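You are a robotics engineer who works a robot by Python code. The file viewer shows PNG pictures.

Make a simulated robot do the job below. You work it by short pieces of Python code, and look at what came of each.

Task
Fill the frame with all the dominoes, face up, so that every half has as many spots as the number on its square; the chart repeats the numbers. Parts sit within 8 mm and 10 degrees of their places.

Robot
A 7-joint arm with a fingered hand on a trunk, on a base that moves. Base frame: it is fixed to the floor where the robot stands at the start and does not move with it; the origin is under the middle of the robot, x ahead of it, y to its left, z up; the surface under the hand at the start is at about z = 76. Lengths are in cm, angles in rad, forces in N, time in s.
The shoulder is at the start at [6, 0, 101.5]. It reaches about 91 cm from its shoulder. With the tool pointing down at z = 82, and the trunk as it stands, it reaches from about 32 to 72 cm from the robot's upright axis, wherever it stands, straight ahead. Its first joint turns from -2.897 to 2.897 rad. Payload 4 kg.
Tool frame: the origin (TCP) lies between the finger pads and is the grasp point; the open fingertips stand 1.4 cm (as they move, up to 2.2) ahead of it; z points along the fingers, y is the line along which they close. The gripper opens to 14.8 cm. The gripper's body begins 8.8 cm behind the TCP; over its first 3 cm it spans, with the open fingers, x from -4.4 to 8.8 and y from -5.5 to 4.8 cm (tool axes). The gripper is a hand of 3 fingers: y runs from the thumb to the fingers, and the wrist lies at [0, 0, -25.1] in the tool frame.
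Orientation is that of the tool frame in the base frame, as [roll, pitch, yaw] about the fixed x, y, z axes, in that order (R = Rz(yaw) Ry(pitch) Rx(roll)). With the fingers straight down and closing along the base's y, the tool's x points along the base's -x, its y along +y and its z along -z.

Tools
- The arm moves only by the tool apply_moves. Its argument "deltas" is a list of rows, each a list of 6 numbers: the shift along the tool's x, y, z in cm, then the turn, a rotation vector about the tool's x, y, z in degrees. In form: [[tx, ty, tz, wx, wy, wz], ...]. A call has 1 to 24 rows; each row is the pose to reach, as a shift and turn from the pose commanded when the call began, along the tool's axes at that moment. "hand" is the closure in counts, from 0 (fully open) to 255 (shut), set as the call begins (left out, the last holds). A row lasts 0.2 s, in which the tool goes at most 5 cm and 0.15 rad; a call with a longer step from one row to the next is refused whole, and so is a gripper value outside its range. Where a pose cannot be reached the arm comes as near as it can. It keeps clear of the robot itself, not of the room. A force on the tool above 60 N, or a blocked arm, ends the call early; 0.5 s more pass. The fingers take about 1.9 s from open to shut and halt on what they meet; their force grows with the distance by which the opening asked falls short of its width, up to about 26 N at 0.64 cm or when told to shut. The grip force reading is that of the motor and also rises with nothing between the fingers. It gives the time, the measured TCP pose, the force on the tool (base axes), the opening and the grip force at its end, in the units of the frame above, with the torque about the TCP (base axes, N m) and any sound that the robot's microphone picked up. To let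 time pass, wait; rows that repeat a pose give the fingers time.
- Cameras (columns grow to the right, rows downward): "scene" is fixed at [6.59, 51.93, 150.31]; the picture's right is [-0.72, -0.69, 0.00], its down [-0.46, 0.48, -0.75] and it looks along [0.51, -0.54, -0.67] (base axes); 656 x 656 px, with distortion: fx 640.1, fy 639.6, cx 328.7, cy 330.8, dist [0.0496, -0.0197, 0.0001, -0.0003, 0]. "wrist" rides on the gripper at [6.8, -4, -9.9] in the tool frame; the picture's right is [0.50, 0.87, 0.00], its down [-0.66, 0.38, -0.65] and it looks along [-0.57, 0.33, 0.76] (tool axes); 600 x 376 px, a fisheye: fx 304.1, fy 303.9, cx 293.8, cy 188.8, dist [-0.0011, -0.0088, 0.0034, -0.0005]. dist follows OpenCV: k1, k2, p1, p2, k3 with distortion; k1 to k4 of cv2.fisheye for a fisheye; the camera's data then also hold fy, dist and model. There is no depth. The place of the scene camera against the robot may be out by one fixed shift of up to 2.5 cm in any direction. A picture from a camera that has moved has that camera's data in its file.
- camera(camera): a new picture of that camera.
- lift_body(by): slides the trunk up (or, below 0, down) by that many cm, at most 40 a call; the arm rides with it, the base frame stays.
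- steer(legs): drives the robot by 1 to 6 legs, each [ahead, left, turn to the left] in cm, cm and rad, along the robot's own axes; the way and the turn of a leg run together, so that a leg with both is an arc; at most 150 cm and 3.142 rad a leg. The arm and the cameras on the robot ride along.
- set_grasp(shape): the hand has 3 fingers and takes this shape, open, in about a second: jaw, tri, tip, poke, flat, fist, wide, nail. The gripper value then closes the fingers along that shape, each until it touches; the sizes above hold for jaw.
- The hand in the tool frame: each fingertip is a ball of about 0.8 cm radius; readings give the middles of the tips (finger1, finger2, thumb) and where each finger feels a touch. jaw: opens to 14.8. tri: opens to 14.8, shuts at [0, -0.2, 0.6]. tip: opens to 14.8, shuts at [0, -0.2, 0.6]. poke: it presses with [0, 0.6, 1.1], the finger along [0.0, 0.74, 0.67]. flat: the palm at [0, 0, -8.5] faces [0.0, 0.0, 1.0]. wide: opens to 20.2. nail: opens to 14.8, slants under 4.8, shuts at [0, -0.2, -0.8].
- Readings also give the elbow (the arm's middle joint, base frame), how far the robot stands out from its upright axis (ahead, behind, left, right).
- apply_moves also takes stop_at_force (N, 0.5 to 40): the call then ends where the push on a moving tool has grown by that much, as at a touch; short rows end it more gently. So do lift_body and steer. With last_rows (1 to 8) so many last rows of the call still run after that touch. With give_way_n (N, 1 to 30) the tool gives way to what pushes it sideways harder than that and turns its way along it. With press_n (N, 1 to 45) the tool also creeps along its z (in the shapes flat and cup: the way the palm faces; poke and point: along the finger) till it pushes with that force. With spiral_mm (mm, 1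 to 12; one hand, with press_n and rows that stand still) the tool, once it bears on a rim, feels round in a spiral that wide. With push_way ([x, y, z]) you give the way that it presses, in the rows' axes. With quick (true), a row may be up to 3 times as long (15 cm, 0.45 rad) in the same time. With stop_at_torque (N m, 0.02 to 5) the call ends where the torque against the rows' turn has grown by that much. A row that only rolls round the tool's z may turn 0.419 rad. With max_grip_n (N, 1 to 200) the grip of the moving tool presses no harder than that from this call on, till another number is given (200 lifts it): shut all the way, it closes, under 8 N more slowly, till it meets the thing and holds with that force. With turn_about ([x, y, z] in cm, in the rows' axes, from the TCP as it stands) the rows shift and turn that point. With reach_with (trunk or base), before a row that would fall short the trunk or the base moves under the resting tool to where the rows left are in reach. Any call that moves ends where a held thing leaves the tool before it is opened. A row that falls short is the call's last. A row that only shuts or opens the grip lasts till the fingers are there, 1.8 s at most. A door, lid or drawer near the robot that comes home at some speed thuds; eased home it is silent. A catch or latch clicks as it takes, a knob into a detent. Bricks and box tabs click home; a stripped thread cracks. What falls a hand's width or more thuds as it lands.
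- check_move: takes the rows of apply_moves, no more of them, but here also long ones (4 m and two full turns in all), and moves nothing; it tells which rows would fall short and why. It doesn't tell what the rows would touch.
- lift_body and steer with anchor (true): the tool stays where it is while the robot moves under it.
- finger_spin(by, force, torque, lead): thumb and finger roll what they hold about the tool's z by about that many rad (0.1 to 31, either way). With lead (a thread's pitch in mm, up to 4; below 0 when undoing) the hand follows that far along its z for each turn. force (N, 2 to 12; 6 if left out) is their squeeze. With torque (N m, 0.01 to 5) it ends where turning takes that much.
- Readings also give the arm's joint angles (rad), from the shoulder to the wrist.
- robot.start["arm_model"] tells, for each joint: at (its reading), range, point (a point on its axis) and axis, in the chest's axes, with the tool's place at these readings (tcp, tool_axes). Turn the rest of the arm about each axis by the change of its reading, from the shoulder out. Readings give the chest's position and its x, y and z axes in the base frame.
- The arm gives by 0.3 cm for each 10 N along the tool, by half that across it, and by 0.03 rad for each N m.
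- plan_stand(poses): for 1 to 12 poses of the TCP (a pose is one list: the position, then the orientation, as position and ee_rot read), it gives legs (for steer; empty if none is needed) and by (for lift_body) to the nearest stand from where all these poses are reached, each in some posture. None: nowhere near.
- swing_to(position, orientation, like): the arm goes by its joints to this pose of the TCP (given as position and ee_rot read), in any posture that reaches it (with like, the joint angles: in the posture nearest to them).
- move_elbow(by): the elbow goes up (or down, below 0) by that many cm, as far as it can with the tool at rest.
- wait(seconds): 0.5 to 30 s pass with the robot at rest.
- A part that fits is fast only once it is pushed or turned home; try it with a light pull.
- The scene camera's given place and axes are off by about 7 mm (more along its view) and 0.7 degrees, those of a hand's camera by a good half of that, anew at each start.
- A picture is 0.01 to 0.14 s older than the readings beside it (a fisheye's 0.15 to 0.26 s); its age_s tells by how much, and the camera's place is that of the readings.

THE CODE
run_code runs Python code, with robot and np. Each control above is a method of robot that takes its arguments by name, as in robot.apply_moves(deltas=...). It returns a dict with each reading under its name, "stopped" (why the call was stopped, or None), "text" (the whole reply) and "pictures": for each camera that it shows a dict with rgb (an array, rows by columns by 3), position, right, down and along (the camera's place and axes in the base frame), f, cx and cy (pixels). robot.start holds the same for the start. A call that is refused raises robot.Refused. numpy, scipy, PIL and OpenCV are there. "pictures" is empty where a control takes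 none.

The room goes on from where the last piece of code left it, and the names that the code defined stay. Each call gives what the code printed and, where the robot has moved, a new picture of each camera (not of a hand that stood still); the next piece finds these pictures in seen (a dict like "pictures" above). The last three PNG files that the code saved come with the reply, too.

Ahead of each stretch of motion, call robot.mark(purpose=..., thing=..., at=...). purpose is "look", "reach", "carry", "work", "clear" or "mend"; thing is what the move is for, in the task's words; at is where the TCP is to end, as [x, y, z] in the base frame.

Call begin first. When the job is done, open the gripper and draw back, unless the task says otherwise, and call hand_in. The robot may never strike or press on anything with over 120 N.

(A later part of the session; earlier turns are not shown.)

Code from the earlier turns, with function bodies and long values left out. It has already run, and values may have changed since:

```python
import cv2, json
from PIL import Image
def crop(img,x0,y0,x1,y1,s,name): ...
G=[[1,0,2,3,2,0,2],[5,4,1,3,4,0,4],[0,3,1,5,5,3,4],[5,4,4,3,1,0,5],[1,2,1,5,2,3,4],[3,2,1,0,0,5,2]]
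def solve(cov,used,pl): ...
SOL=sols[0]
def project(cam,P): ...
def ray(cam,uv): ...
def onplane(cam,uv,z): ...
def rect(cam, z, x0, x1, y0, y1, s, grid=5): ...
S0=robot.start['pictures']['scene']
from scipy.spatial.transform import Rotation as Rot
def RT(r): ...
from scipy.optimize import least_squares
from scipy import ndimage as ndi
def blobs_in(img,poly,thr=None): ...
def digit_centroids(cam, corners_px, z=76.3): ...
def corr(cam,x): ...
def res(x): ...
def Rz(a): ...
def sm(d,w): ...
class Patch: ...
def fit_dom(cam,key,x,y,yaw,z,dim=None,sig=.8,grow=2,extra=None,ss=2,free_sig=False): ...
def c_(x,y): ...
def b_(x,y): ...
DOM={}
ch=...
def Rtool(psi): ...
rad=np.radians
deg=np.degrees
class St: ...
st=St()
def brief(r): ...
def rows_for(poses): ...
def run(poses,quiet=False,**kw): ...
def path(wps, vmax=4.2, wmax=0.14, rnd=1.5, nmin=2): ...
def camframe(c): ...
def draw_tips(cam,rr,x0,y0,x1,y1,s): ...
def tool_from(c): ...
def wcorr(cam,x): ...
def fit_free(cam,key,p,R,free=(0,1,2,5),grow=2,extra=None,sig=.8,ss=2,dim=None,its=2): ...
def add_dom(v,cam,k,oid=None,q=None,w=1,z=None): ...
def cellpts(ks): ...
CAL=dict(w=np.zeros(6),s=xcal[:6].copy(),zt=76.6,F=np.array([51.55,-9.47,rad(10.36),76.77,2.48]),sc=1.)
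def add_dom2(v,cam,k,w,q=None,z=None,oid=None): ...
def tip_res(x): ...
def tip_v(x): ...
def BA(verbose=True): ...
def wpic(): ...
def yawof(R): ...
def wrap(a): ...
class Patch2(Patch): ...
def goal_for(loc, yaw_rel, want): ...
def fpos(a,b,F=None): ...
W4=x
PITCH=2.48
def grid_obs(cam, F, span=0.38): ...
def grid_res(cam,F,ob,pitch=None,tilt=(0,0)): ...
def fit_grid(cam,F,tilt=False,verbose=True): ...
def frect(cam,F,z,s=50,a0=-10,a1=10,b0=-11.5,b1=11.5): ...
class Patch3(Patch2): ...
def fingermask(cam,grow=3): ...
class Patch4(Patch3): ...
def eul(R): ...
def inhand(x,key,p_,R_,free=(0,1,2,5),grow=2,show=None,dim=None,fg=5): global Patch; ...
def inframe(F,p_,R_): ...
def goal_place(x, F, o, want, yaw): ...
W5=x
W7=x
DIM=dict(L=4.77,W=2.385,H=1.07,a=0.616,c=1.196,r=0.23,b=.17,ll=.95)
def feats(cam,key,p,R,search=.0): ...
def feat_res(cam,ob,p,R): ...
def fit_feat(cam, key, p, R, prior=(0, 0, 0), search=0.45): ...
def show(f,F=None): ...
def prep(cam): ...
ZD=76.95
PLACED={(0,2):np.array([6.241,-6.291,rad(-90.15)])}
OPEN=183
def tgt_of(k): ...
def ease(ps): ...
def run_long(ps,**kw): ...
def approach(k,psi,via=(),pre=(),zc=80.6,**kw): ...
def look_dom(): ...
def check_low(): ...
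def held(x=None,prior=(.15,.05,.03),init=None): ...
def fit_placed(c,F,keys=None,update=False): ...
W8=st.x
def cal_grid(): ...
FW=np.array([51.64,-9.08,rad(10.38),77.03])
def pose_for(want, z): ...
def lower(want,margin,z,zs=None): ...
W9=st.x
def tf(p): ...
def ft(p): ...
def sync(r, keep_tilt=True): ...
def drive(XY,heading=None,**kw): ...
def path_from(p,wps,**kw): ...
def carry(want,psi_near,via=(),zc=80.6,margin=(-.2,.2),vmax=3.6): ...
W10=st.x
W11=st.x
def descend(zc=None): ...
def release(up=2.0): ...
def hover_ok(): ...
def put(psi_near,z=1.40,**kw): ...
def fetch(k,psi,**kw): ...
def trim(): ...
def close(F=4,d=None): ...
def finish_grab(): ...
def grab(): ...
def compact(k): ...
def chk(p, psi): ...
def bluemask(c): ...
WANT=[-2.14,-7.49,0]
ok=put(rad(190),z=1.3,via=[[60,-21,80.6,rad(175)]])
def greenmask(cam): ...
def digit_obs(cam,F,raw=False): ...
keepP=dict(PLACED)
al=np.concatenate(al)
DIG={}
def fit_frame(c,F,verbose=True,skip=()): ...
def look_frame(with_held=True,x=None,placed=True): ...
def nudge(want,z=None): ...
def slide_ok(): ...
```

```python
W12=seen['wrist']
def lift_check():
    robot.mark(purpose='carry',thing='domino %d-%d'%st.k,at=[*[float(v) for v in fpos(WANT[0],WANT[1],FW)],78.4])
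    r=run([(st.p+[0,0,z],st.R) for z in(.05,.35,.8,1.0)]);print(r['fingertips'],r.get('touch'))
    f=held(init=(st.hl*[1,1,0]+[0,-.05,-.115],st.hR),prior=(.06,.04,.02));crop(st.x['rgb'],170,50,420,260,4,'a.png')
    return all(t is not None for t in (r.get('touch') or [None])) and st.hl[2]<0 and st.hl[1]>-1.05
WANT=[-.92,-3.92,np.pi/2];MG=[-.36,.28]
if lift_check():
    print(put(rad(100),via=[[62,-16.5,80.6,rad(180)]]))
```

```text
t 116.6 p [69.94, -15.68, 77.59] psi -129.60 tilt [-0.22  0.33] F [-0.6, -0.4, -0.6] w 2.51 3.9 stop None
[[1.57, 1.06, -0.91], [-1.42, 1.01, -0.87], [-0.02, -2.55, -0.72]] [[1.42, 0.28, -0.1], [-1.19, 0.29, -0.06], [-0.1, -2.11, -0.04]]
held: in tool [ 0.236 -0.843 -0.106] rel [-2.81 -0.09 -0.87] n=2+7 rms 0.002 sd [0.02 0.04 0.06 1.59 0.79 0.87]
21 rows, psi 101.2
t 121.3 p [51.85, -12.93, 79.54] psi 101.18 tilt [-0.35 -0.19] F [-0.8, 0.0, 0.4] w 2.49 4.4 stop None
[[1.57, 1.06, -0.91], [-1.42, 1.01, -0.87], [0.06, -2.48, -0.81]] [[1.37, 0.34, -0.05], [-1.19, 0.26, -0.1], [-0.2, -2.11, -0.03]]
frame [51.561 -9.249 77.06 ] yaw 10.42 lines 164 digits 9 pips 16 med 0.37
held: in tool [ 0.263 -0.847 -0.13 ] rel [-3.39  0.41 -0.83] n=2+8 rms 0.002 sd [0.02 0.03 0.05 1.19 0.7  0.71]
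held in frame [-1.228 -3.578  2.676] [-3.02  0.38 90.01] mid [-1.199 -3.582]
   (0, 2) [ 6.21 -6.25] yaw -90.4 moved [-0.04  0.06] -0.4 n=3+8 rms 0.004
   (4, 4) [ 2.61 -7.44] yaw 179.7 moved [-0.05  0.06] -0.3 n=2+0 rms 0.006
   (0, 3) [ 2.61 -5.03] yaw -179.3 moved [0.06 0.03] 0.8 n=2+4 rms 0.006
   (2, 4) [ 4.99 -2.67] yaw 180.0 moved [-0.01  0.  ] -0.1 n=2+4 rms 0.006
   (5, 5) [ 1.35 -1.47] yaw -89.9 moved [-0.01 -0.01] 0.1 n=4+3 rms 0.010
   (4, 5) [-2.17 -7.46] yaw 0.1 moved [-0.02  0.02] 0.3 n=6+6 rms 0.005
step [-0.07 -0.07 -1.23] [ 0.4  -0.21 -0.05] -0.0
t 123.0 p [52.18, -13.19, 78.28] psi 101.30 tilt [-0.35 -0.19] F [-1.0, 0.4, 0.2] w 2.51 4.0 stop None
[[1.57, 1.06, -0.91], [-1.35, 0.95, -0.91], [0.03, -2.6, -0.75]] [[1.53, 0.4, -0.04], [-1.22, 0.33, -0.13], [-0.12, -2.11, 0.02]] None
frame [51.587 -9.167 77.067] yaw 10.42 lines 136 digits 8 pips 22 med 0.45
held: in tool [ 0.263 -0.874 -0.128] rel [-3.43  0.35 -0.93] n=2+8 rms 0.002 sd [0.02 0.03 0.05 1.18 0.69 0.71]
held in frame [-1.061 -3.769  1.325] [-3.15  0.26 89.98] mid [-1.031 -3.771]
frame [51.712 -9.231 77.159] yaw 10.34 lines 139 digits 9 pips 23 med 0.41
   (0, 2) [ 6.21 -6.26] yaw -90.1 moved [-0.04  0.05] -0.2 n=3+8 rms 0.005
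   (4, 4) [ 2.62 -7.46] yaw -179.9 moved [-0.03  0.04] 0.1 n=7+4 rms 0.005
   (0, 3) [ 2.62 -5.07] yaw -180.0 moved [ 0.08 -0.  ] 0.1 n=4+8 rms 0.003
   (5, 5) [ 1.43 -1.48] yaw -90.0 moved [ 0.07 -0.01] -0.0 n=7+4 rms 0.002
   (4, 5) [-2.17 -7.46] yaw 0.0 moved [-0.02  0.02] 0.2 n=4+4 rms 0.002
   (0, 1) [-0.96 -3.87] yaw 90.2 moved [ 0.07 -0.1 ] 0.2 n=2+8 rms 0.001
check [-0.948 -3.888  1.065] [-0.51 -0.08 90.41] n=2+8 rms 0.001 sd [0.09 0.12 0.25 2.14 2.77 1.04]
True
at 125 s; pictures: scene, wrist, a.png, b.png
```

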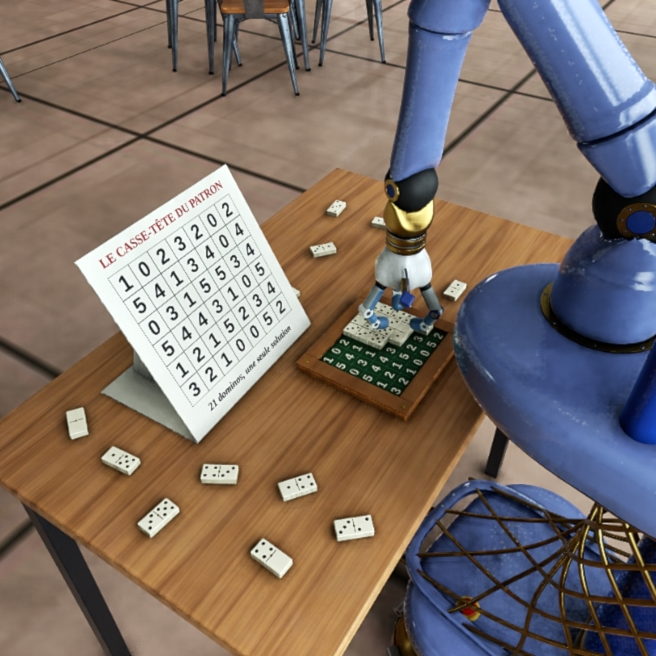

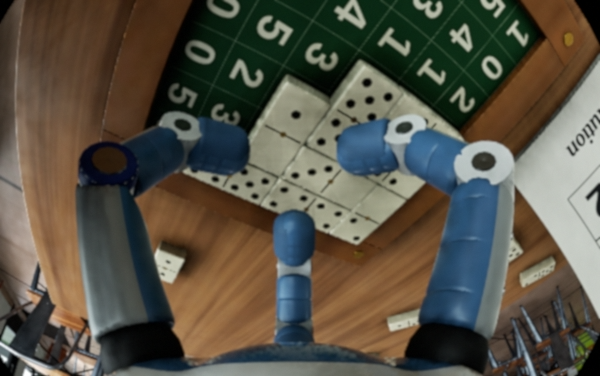

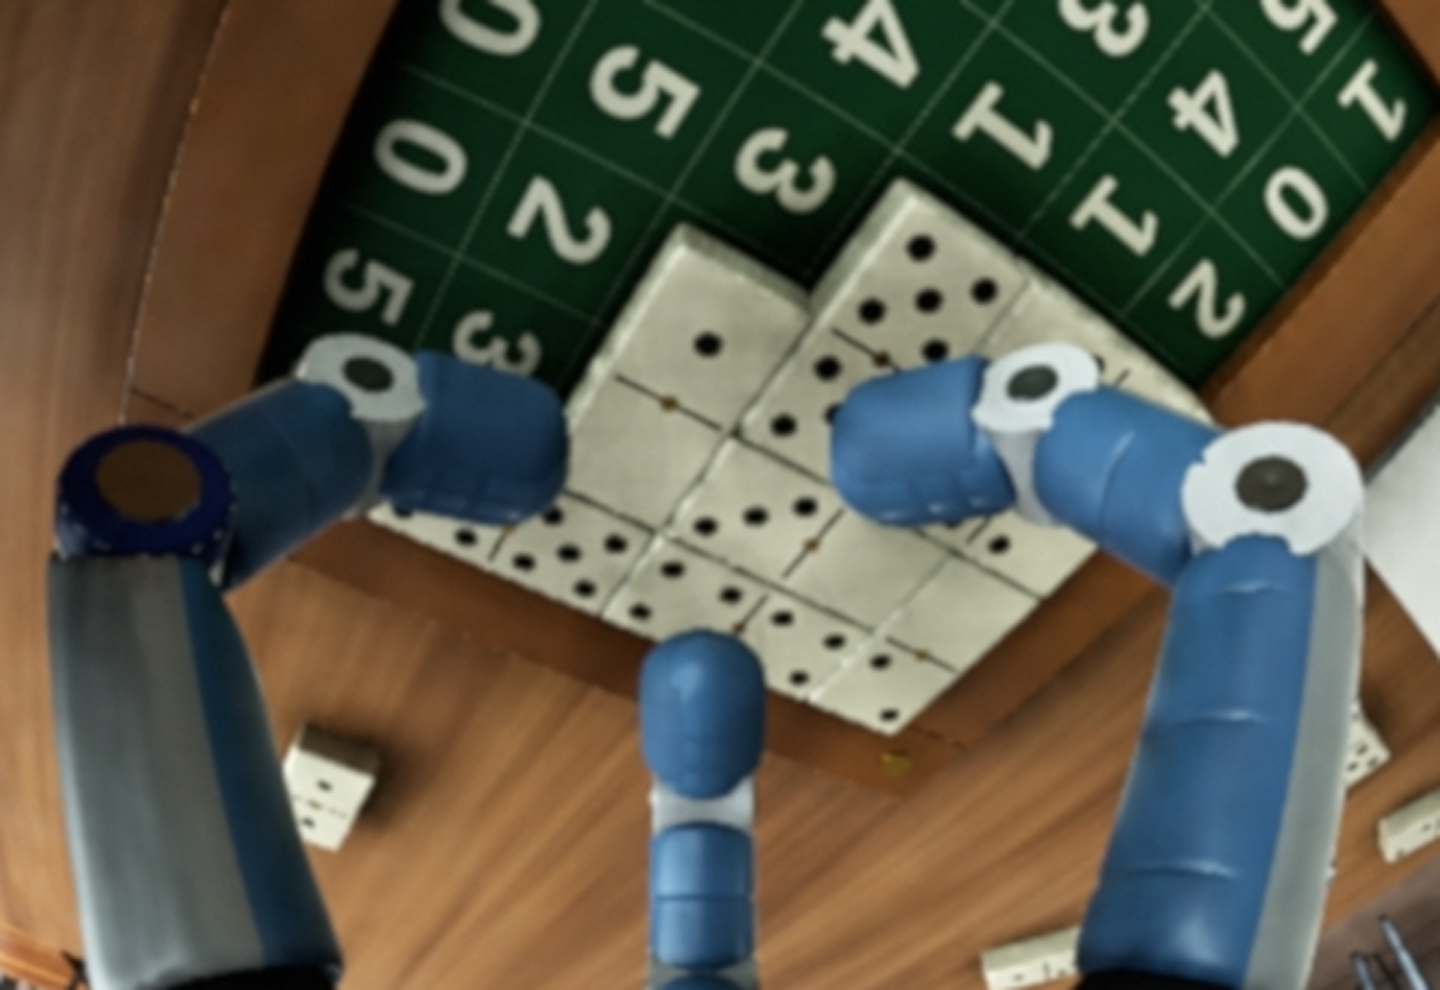

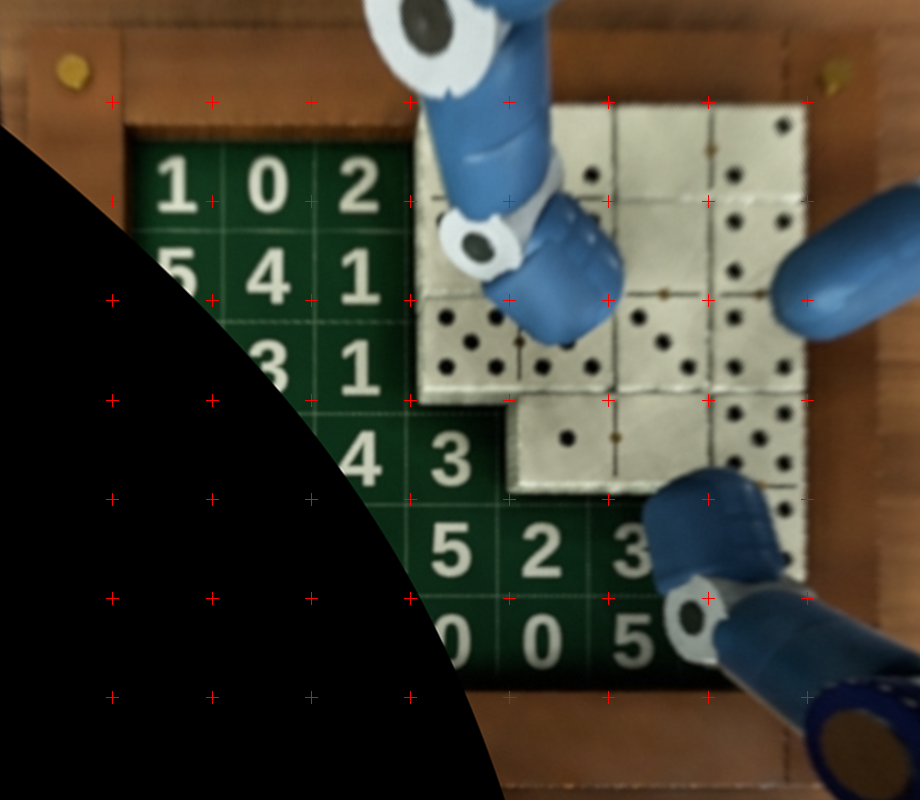

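```python
for k in PLACED: PLACED[k]=np.r_[compact(k)[:2]*.7+PLACED[k][:2]*.3,np.pi/2*np.round(PLACED[k][2]/(np.pi/2))]
PLACED[(2,4)][0]=5.03;PLACED[(3,3)][0]=5.03
ok=fetch((2,3),DOM[(2,3)][2]+np.pi,via=[[48,5,80.6,rad(160)]]);print(ok)
```

```text
t 129.2 p [32.82, 18.97, 78.55] psi -126.68 tilt [-0.11 -0.2 ] F [-0.5, -0.4, -0.2] w 4.04 0.0 stop None
feat [33.399 18.777 76.982] [ 0.    0.   53.16] n=6+8 rms 0.002 sd [0.01 0.02 0.03 0.   0.   0.14]
edge [33.394 18.767 77.001] [ 0.    0.   53.03] 9.1
in tool [-0.175 -0.466  1.614] rel yaw 179.9 cam tool-cmd [ 0.   -0.08  0.3 ] z cmd of top 76.70
step [-0.05  0.26 -1.78] -0.1
low: in tool [ 0.092 -0.743  0.004] edge [ 0.098 -0.742 -0.005] rel 179.7 cmd z 76.53
t 131.7 p [32.92, 19.32, 76.69] psi -126.68 tilt [-0.11 -0.2 ] F [0.0, -1.1, 2.9] w 2.28 4.0 stop None
[[1.19, 0.87, -0.8], [-1.3, 0.94, -0.9], [0.0, -2.68, -0.82]] [[1.05, 0.34, -0.12], [-1.03, 0.19, -0.08], [-0.03, -2.19, -0.37]]
closed [ 0.108 -0.928 -0.19 ] [  0.03  -0.25 179.92]
False
at 132 s; pictures: scene, wrist, a.png
```

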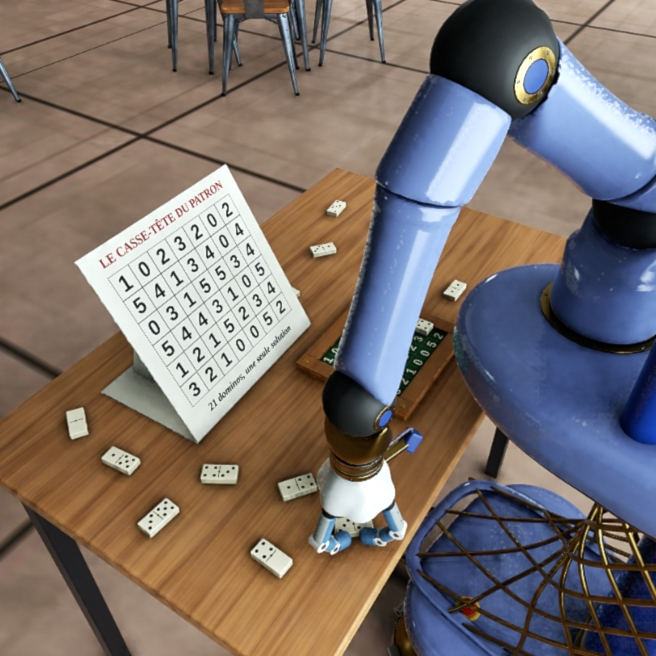

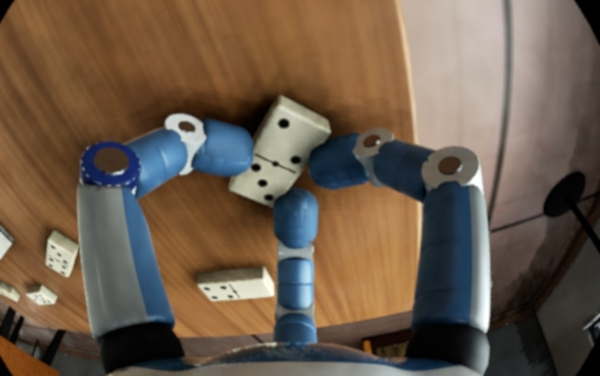

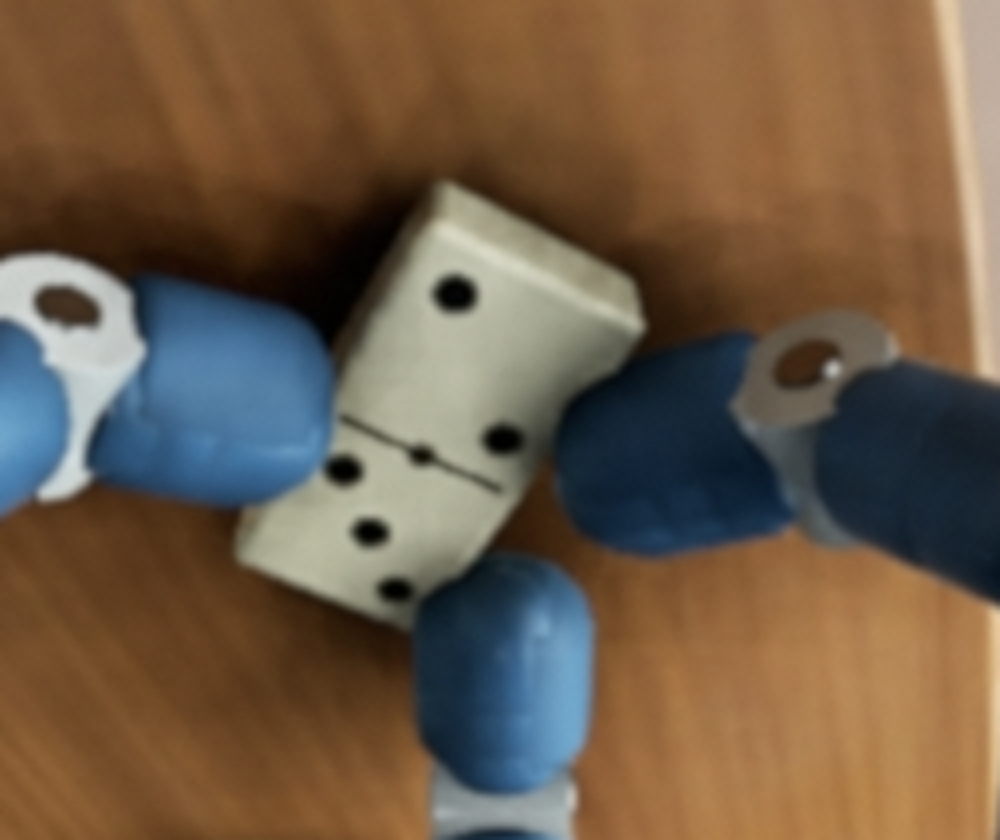

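```python
GR=np.array([0,-.58,-.13])
def ease(ps):
    (p1,R1),(p2,R2)=(ps[-2] if len(ps)>1 else (st.p,st.R)),ps[-1]
    f=lambda s:(p2+(p1-p2)*s,Rot.from_rotvec(Rot.from_matrix(R1@R2.T).as_rotvec()*s).as_matrix()@R2)
    return ps[:-1]+[f(.2),f(.03),ps[-1]]
def descend(zc=None):
    d=wrap(2*st.rel)/2;tg,psi=goal_for(st.loc,d,GR+[0,0,-.02])
    Rg=Rtool(psi);a=st.p.copy();print('step',(tg-a).round(2),'%.1f'%deg(d));h=a[2]-tg[2]
    mid=[(np.r_[tg[:2],tg[2]+h*.42],Rg)] if h>2.2 else []
    r=run([(np.r_[a[:2]*.3+tg[:2]*.7,a[2]-.27*h],Rtool(st.psi+.7*d))]+mid+[(tg+[0,0,.42],Rg),(tg+[0,0,.08],Rg),(tg+[0,0,.01],Rg),(tg,Rg)],quiet=True)
WANT=[-3.33,-3.91,-np.pi/2];MG=[-.28,.26]
if lift_check():
    print(put(rad(100),via=[[48,5,80.6,rad(160)]],zc=80.3))
```

```text
t 132.9 p [32.92, 19.21, 77.63] psi -126.80 tilt [-0.21 -0.13] F [0.2, 1.0, 1.0] w 2.23 3.4 stop None
[[1.05, 0.8, -0.86], [-1.26, 0.93, -0.88], [0.03, -2.63, -0.65]] [[0.88, 0.14, -0.23], [-0.88, 0.27, -0.18], [0.02, -2.14, 0.0]]
held: in tool [ 0.126 -0.958 -0.148] rel [  6.04  -0.19 179.87] n=5+7 rms 0.003 sd [0.01 0.04 0.05 0.71 0.47 0.17]
23 rows, psi 100.5
t 137.8 p [49.78, -13.43, 79.63] psi 100.67 tilt [-0.45  0.32] F [-0.3, 0.2, -0.2] w 2.16 3.6 stop None
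[[1.05, 0.8, -0.86], [-1.11, 0.84, -0.99], [0.03, -2.63, -0.65]] [[0.81, 0.21, -0.21], [-0.81, 0.26, -0.24], [0.05, -2.18, 0.06]]
frame [51.622 -9.141 77.109] yaw 10.37 lines 177 digits 11 pips 16 med 0.35
held: in tool [ 0.122 -0.953 -0.134] rel [  5.94  -0.17 179.96] n=4+7 rms 0.002 sd [0.02 0.02 0.04 0.75 0.45 0.21]
held in frame [-3.495 -3.697  2.779] [  5.55   0.13 -89.74] mid [-3.442 -3.696]
   (0, 2) [ 6.2  -6.24] yaw -90.0 moved [-0.04  0.03] -0.0 n=3+8 rms 0.004
   (4, 4) [ 2.61 -7.45] yaw -179.9 moved [-0.03  0.04] 0.1 n=7+8 rms 0.003
   (0, 3) [ 2.62 -5.06] yaw 180.0 moved [-0.02  0.01] -0.0 n=4+8 rms 0.002
   (5, 5) [ 1.44 -1.48] yaw -89.2 moved [ 0.03 -0.  ] 0.8 n=3+1 rms 0.012
   (4, 5) [-2.19 -7.41] yaw 1.8 moved [-0.03  0.07] 1.8 n=2+7 rms 0.008
step [-0.17  0.01 -1.33] [ 0.32 -0.21 -0.05] -0.3
t 139.3 p [49.81, -13.59, 78.29] psi 100.21 tilt [-0.37  0.23] F [-1.9, 0.5, 0.4] w 2.16 4.6 stop None
[[1.05, 0.8, -0.86], [-1.11, 0.84, -0.99], [0.03, -2.63, -0.65]] [[0.79, 0.18, -0.2], [-0.8, 0.18, -0.19], [0.15, -2.22, -0.05]] None
frame [51.556 -9.21  77.116] yaw 10.33 lines 156 digits 10 pips 21 med 0.47
held: in tool [ 0.119 -0.955 -0.12 ] rel [   6.21    0.03 -179.87] n=4+7 rms 0.001 sd [0.02 0.02 0.04 0.75 0.44 0.21]
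held in frame [-3.459 -3.877  1.296] [  5.87   0.38 -89.99] mid [-3.403 -3.873]
frame [51.595 -9.19  77.178] yaw 10.37 lines 153 digits 11 pips 24 med 0.37
   (0, 2) [ 6.21 -6.25] yaw -90.2 moved [-0.02  0.03] -0.2 n=3+8 rms 0.003
   (4, 4) [ 2.61 -7.45] yaw -180.0 moved [-0.03  0.04] 0.0 n=8+8 rms 0.004
   (0, 3) [ 2.62 -5.06] yaw -180.0 moved [-0.02  0.02] 0.0 n=4+8 rms 0.002
   (2, 4) [ 5.02 -2.65] yaw 179.8 moved [-0.01  0.02] -0.2 n=4+5 rms 0.003
   (5, 5) [ 1.55 -1.48] yaw -89.6 moved [ 0.13 -0.01] 0.4 n=2+0 rms 0.073
   (4, 5) [-2.17 -7.45] yaw 0.1 moved [-0.01  0.03] 0.1 n=8+8 rms 0.004
   (2, 3) [-3.38 -3.86] yaw -90.5 moved [0.02 0.01] -0.5 n=6+8 rms 0.003
check [-3.374 -3.88   1.065] [ -0.05   0.03 -90.46] n=6+8 rms 0.003 sd [0.03 0.04 0.08 0.63 0.66 0.17]
True
at 141 s; pictures: scene, wrist, a.png, b.png
```

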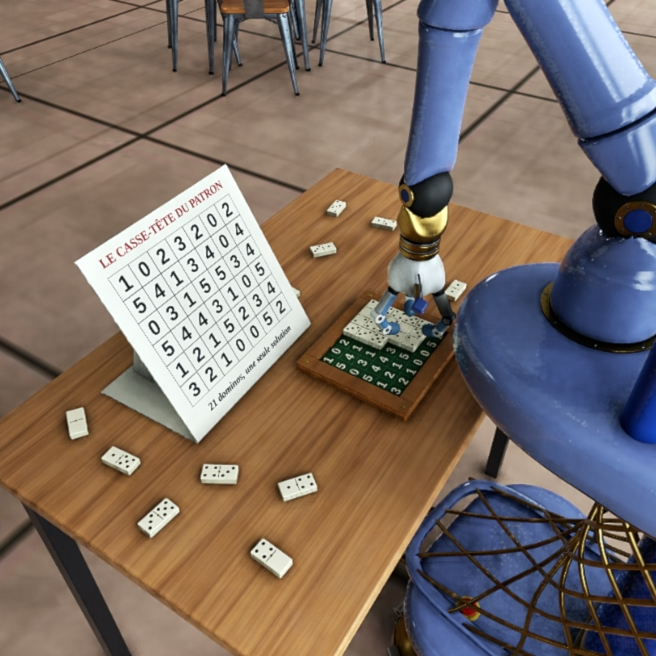

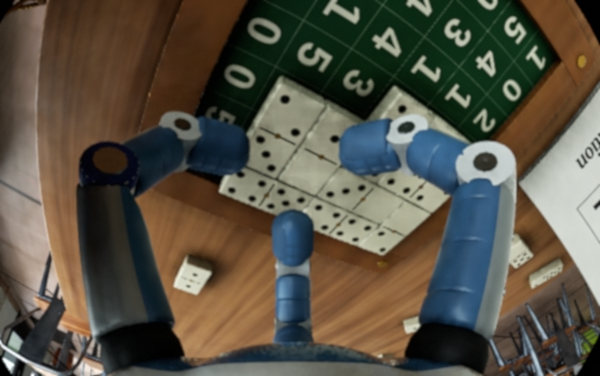

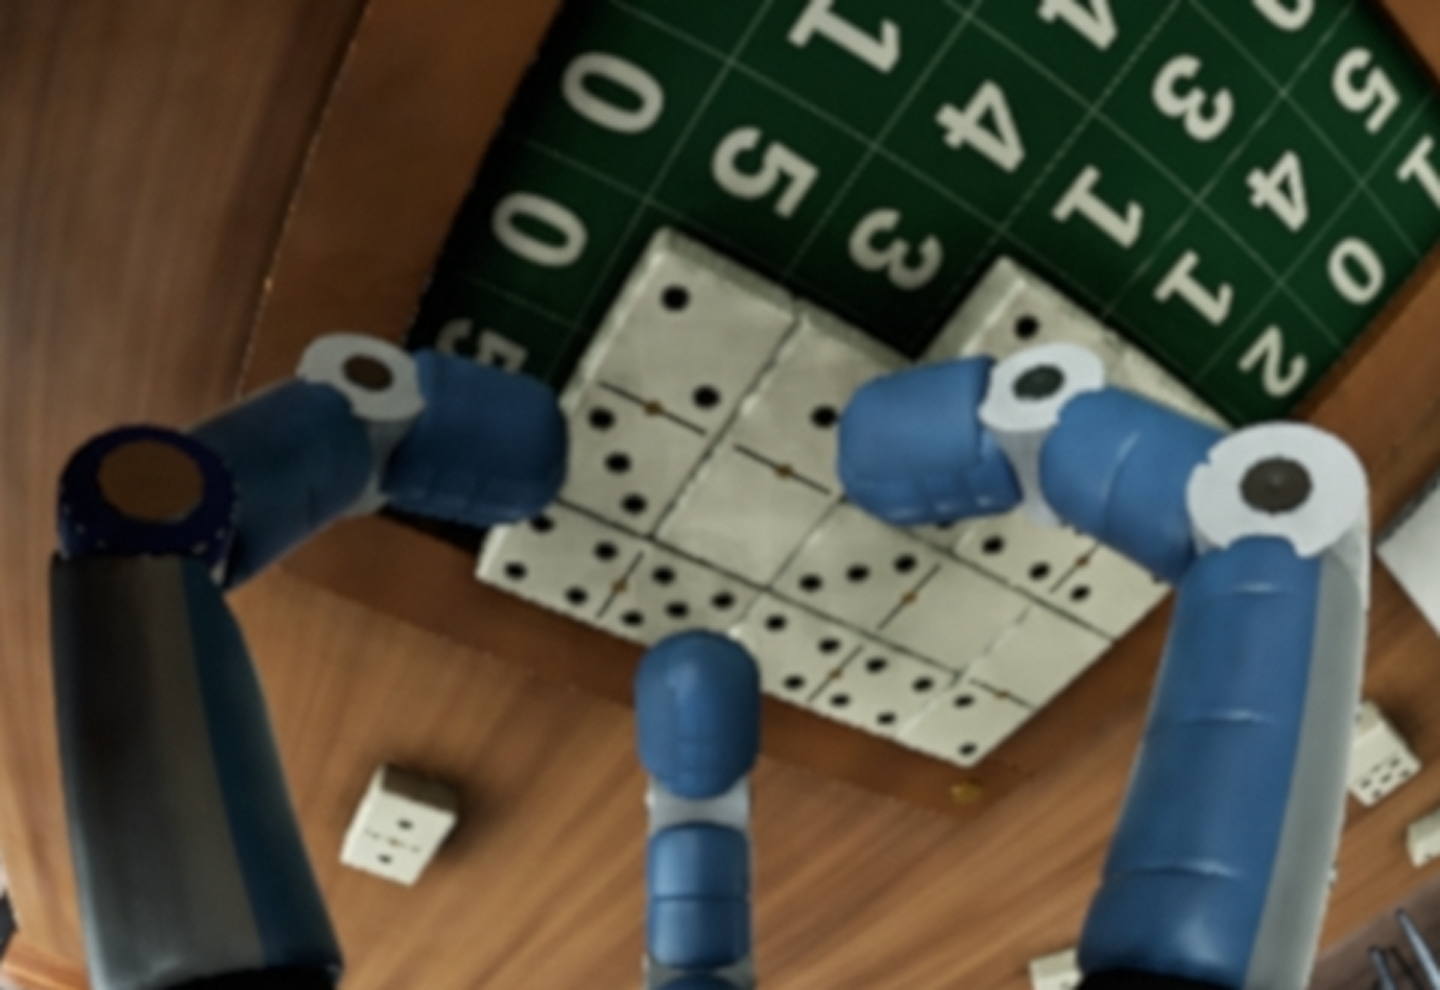

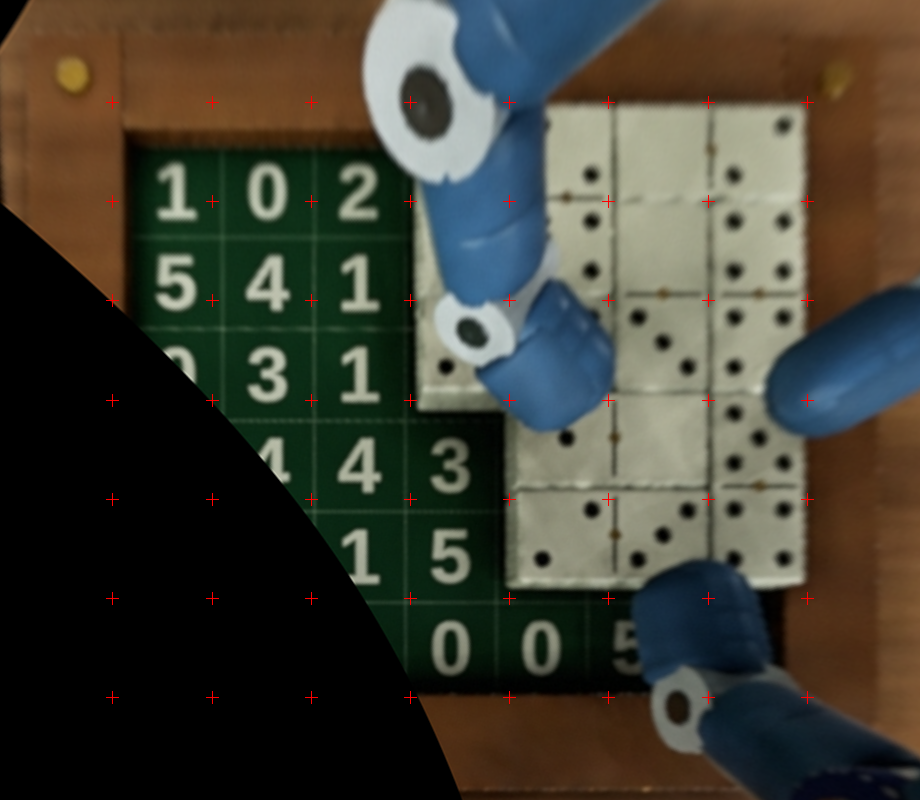

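```python
x=st.x;c=wcorr(x,CAL['w']);Rm,p=tool_from(x)
for nm,px in dict(pip=(108,160),dip=(181,124)).items():
    d=Rm.T@ray(c,px)[0];o_=Rm.T@(c['position']-p);print(nm,(o_+d*(.95-o_[0])/d[0]).round(2))
SC=corr(S0,CAL['s'])
A,B,Cc=onplane(SC,ch[[0,1,4]],75.95);e=(B-A)/np.linalg.norm(B-A);print(A,B,Cc,deg(np.arctan2(e[0],-e[1])))
tops=[]
for px,F_ in((ch[3],A),(ch[2],B)):
    d=ray(SC,px)[0];t=((F_-SC['position'])@e)/(d@e);tops.append(SC['position']+t*d)
print(tops)
c12=wcorr(W12,CAL['w']);print('foot',onplane(c12,[(386,273),(176,314)],76.0))
for k in[(0,5)]:
    f=fit_feat(c12,k,np.r_[DOM[k][:2],ZD],Rz(DOM[k][2]),(.05,0,0),search=.6);print(show(f))
CH=np.array([A,B,tops[1],tops[0]])
im=cv2.resize(W12['rgb'],None,fx=2.4,fy=2.4,interpolation=cv2.INTER_CUBIC)
for i in range(4):
    L_=np.linspace(CH[i],CH[(i+1)%4],40);uv=project(c12,L_);cv2.polylines(im,[np.round((uv+.5)*2.4).astype(np.int32)],False,(255,0,0),1)
Image.fromarray(im).save('a.png')
c=wcorr(W7,CAL['w']);im=cv2.resize(W7['rgb'],None,fx=2.4,fy=2.4,interpolation=cv2.INTER_CUBIC)
for i in range(4):
    L_=np.linspace(CH[i],CH[(i+1)%4],40);uv=project(c,L_);cv2.polylines(im,[np.round((uv+.5)*2.4).astype(np.int32)],False,(255,0,0),1)
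Image.fromarray(im).save('b.png')
print(show(fit_feat(c,(2,5),np.r_[DOM[(2,5)][:2],ZD],Rz(DOM[(2,5)][2]),(.03,0,0),search=.8)))
crop(robot.camera(camera='scene')['pictures']['scene']['rgb'],370,0,520,350,4,'c.png')
```

```text
pip [ 0.95 -6.25 -4.48]
dip [ 0.95 -4.94 -1.57]
[58.86505309 23.64512642 75.95      ] [65.27203754 -5.85835812 75.95      ] [77.47855051 27.74376285 75.95      ] 12.252132784787937
[array([ 73.61529697,  26.84829326, 102.06798723]), array([ 79.78375291,  -2.7069902 , 102.13735816])]
foot [[65.36686397 -5.20563156 76.        ]
 [83.31032953 -0.8909159  76.        ]]
[74.709 -8.569 76.933] [-0.    0.    3.85] n=6+8 rms 0.005 sd [0.02 0.05 0.03 0.   0.   0.24]
[86.112 -6.992 76.989] [ 0.   -0.   77.47] n=3+5 rms 0.013 sd [0.1  0.01 0.04 0.   0.   0.28]
at 141 s; pictures: a.png, b.png, c.png
```

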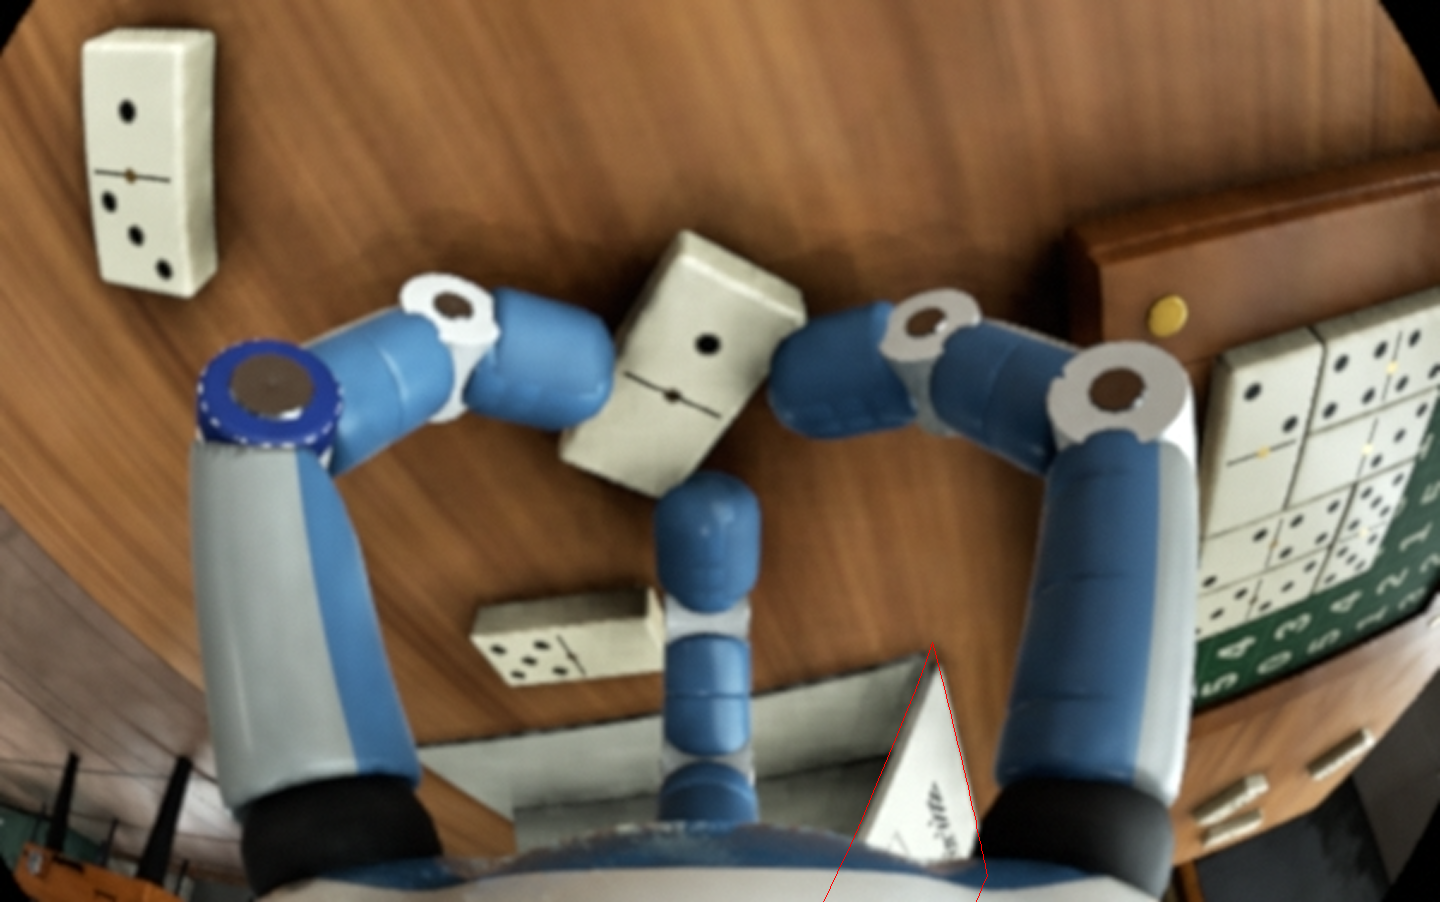

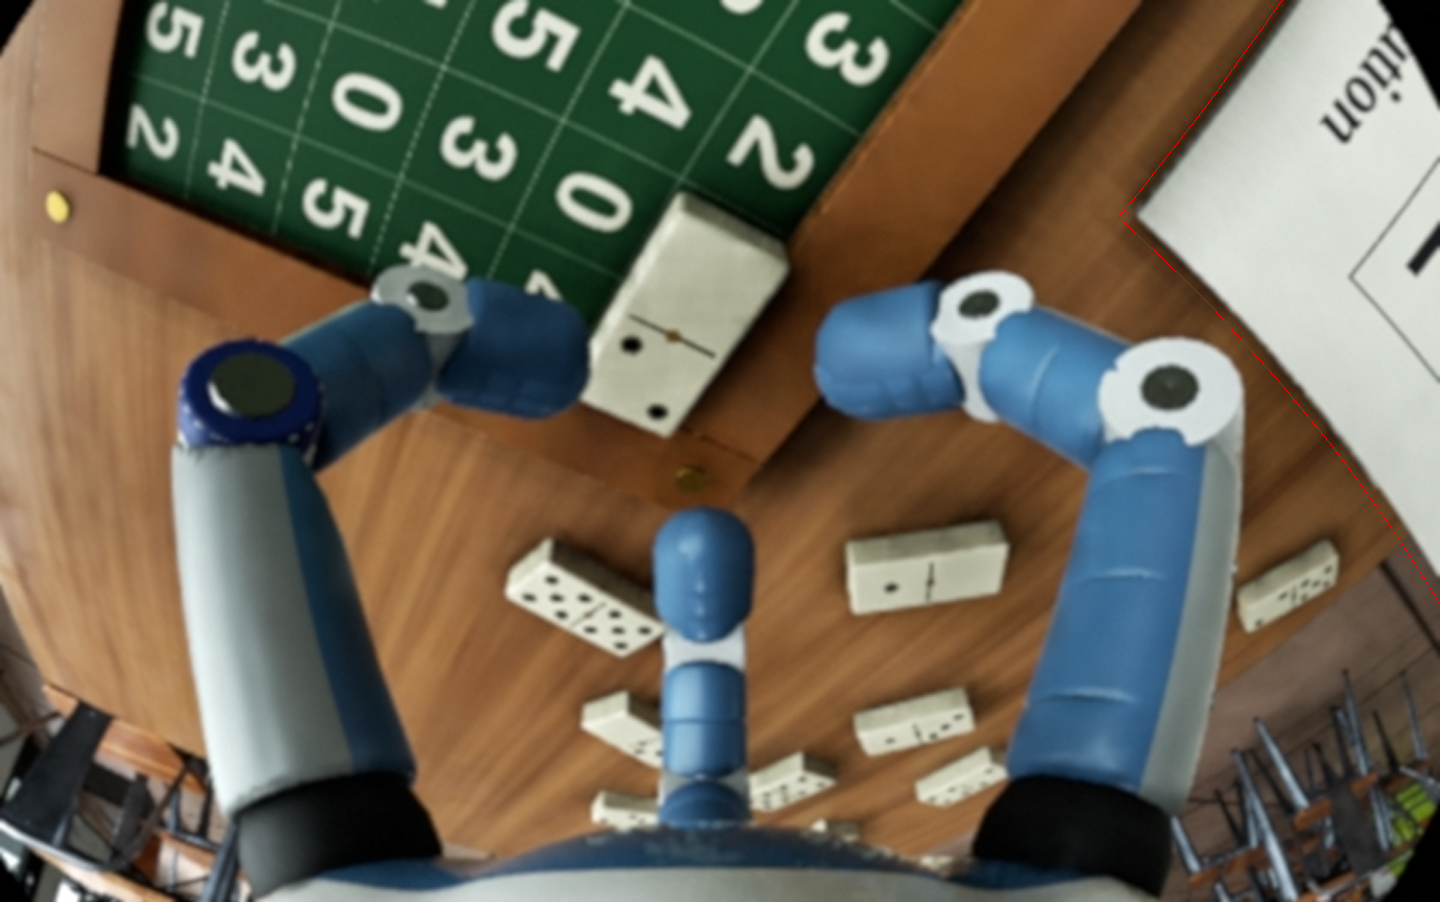

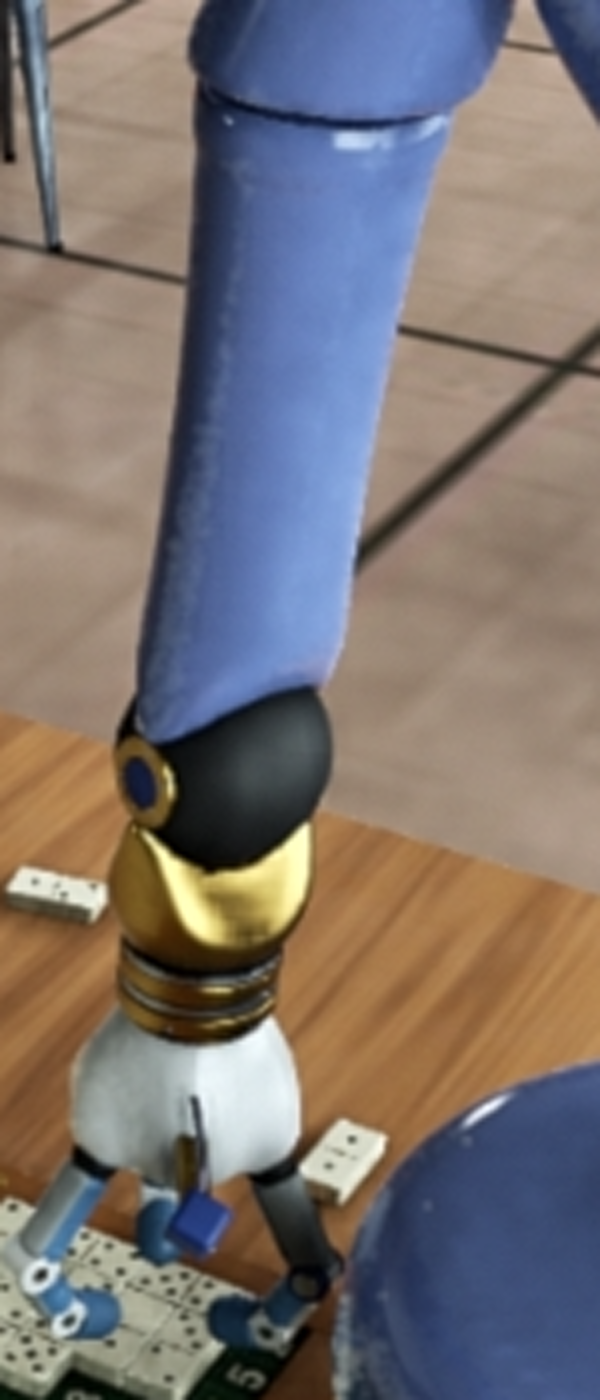

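```python
print('support foot',onplane(c12,np.array([(513,808),(865,757)])/2.4,76.1).round(1),onplane(SC,[(60+295/4,150+886/4)],76.1).round(1))
DOM[(0,5)]=np.array([74.7,-8.57,rad(3.9)]);DOM[(2,5)]=np.array([86.05,-7.05,rad(77)])
def caps(a,b,r0,r1,n=5): return [np.r_[np.array(a)*(1-s)+np.array(b)*s,r0*(1-s)+r1*s] for s in np.linspace(0,1,n)]
HS=[]
for an in(30,150,270):
    u=np.array([np.cos(rad(an)),np.sin(rad(an)),0]);P=lambda r,z:u*r+[0,0,z]
    HS+=caps(P(3.6,-8.8),P(6.3,-4.5),1.1,1.2)+caps(P(6.3,-4.5),P(4.95,-1.6),1.2,1.05,3)+caps(P(4.95,-1.6),P(2.85,-.8),1.05,1.,3)+[np.r_[P(2.7,-10.3),2.2]]
HS+=[np.r_[0,0,-11.5,4.0]]+caps([0,0,-14],[0,0,-18],3.1,3.1,3)+[np.r_[0,0,-20.5,3.7],np.r_[0,0,-25.1,3.9]]+caps([3,-1.7,-11],[7.2,-4.2,-10.6],1.3,2.0,4)
HS=np.array(HS)
_o=CH[1]+[.05,.15,0];_e=(CH[0]-CH[1]);_wd=np.linalg.norm(_e)+.3;_e/=np.linalg.norm(_e);_u=CH[2]-CH[1];_u-=_e*(_u@_e);_ht=np.linalg.norm(_u);_u/=_ht;_n=np.cross(_e,_u);_n*=np.sign(_n[0]);_b=np.r_[_u[:2],0]/np.linalg.norm(_u[:2])
def d_chart(P):
    d=P-_o;q=np.stack([abs(d@_e-_wd/2)-_wd/2,abs(d@_u-_ht/2)-_ht/2,abs(d@_n-.2)-.25],-1)
    board=np.linalg.norm(np.maximum(q,0),axis=-1)+np.minimum(q.max(-1),0)
    q=np.stack([abs(d@_e-_wd/2)-(_wd/2-4.5),np.maximum(d@_b-15.5,-(d@_n)),abs(d[...,2]-12)-12],-1)
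    return np.minimum(board,np.linalg.norm(np.maximum(q,0),axis=-1)+np.minimum(q.max(-1),0))
def shoulder(r=None):
    r=r or st.last;return np.array(r['chest position'])+np.array(r['chest axes'][0])*6
def clear(p,R,sh=None,detail=False):
    sh=shoulder() if sh is None else sh
    S=np.c_[HS[:,:3]@R.T+p,HS[:,3]];w=p-25.1*R[:,2];D=np.linalg.norm(w-sh);ax=(w-sh)/D
    a=(33.86**2-32.55**2+D*D)/(2*D);h=np.sqrt(max(33.86**2-a*a,0));up=np.array([0,0,1.])-ax*ax[2];el=sh+ax*a+h*up/np.linalg.norm(up)
    S=np.r_[S,np.array(caps(w,el,3.5,4.8,12))];d=d_chart(S[:,:3])-S[:,3]
    return (d.min(),d.argmin(),S[d.argmin()].round(1)) if detail else d.min()
def clear_path(ps,sh=None):
    pp=[(st.p,st.R)]+list(ps);best=(99,)
    for i in range(1,len(pp)):
        for s_ in(.34,.67,1):
            R=Rot.from_rotvec(Rot.from_matrix(pp[i][1]@pp[i-1][1].T).as_rotvec()*s_).as_matrix()@pp[i-1][1]
            d=clear(pp[i-1][0]*(1-s_)+pp[i][0]*s_,R,sh,True)
            if d[0]<best[0]: best=d+(i,)
    return best
q=DOM[(2,5)]
for psi in(q[2],q[2]+np.pi):
    t=np.r_[q[:2],ZD]-Rtool(psi)@GR
    for dz in(0,1.5,3.5): print(deg(psi),dz,clear(t+[0,0,dz],Rtool(psi),detail=True),np.linalg.norm((t-shoulder())[:2]))
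q=DOM[(0,5)]
for psi in(q[2],q[2]+np.pi):
    t=np.r_[q[:2],ZD]-Rtool(psi)@GR
    for dz in(0,1.5): print(deg(psi),dz,clear(t+[0,0,dz],Rtool(psi),detail=True))
```

```text
support foot [[81.6  4.3 76.1]
 [67.1  1.2 76.1]] [[77.4 21.8 76.1]]
77.0 0 (np.float64(2.4511771646909053), np.int64(48), array([ 81.2,  -8.2, 104.1,   3.7])) 63.91652582489459
77.0 1.5 (np.float64(2.7810936263150516), np.int64(45), array([84.1,  0.8, 88.9,  2. ])) 63.91652582489459
77.0 3.5 (np.float64(2.7810936263150516), np.int64(45), array([84.1,  0.8, 90.9,  2. ])) 63.91652582489459
257.0 0 (np.float64(2.1756301031877907), np.int64(47), array([ 82.9,  -7.5, 103.2,   3.6])) 62.86042505802504
257.0 1.5 (np.float64(2.662603240669804), np.int64(47), array([ 82.9,  -7.5, 104.7,   3.6])) 62.86042505802504
257.0 3.5 (np.float64(3.2800635533277562), np.int64(40), array([ 85.5,  -6.9, 100.8,   3.7])) 62.86042505802504
3.9 0 (np.float64(1.0092284110905072), np.int64(35), array([74.6, -6.5, 87.1,  2.2]))
3.9 1.5 (np.float64(0.6730831997433357), np.int64(35), array([74.6, -6.5, 88.6,  2.2]))
183.9 0 (np.float64(-0.8733801229738819), np.int64(4), array([69. , -5.2, 81.3,  1.2]))
183.9 1.5 (np.float64(-0.8736578412439293), np.int64(4), array([69. , -5.2, 82.8,  1.2]))
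at 141 s; pictures: none, as the robot has not moved
```

```python
def approach(k,psi,via=(),zc=80.6,dry=False,hov=1.5,lastn=2.5,**kw):
    q=DOM[k];t=np.r_[q[:2],ZD]-Rtool(psi)@GR
    d=t[:2]-(np.array(via[-1][:2]) if len(via) else st.p[:2]);u=d/np.linalg.norm(d);n=min(lastn,np.linalg.norm(d)/3)
    wp=list(via)+[[*(t[:2]-u*n),zc,psi],[*t[:2],t[2]+hov,psi]]
    if st.p[2]<zc-.8 : wp=[[*st.p[:2],zc-.3,st.psi]]+wp
    ps=ease(path(wp,rnd=1.2));cl=clear_path(ps);print(len(ps),'rows, chart clearance',cl)
    ck=robot.check_move(deltas=[[float(v) for v in x] for x in rows_for(ps[::max(1,-(-len(ps)//23))]+ps[-1:])])['text'].split('fingertips')[0];print(ck.strip())
    if dry or cl[0]<kw.pop('need',1.2) or 'fall short' in ck: return None
    st.k=k;robot.mark(purpose='reach',thing='domino %d-%d'%k,at=[float(v) for v in t])
    r=run_long(ps,**kw);return look_dom()
def fetch(k,psi,**kw):
    f=approach(k,psi,hand=OPEN,**kw)
    if f is not None and np.abs(st.loc[:2]-GR[:2]).max()<.9: return grab()
print(fetch((2,5),rad(77),via=[[76,-20,80.6,rad(84)],[84.5,-15.5,80.4,rad(77)]],zc=80.2))
```

```text
15 rows, chart clearance (np.float64(2.7810936263150516), np.int64(45), array([84.1,  0.8, 88.9,  2. ]), 15)
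every row is in reach
t 144.4 p [86.39, -7.23, 78.3] psi 77.18 tilt [-0.3   0.13] F [0.2, 0.1, -0.1] w 4.11 0.1 stop None
feat [85.777 -7.06  76.81 ] [ 0.  -0.  76.6] n=8+8 rms 0.003 sd [0.01 0.02 0.03 0.   0.   0.13]
edge [85.771 -7.048 76.833] [ 0.   -0.   76.61] 10.6
in tool [ 0.112 -0.687  1.522] rel yaw -0.6 cam tool-cmd [-0.19 -0.14  0.02] z cmd of top 76.80
step [-0.08  0.13 -1.67] -0.6
low: in tool [-0.089 -0.722 -0.178] edge [-0.073 -0.742 -0.203] rel 0.0 cmd z 76.65
t 147.5 p [86.31, -7.13, 76.74] psi 76.32 tilt [-0.31  0.31] F [0.7, -0.4, 1.1] w 2.81 4.1 stop None
[[1.27, 0.78, -0.68], [-0.57, 0.38, -0.83], [0.0, -3.3, -0.69]] [None, [-0.5, -0.36, -0.23], [0.02, -2.74, -0.38]]
closed [ 0.134 -0.08  -0.152] [-0.36  0.2   4.31]
True
at 147 s; pictures: scene, wrist, a.png
```

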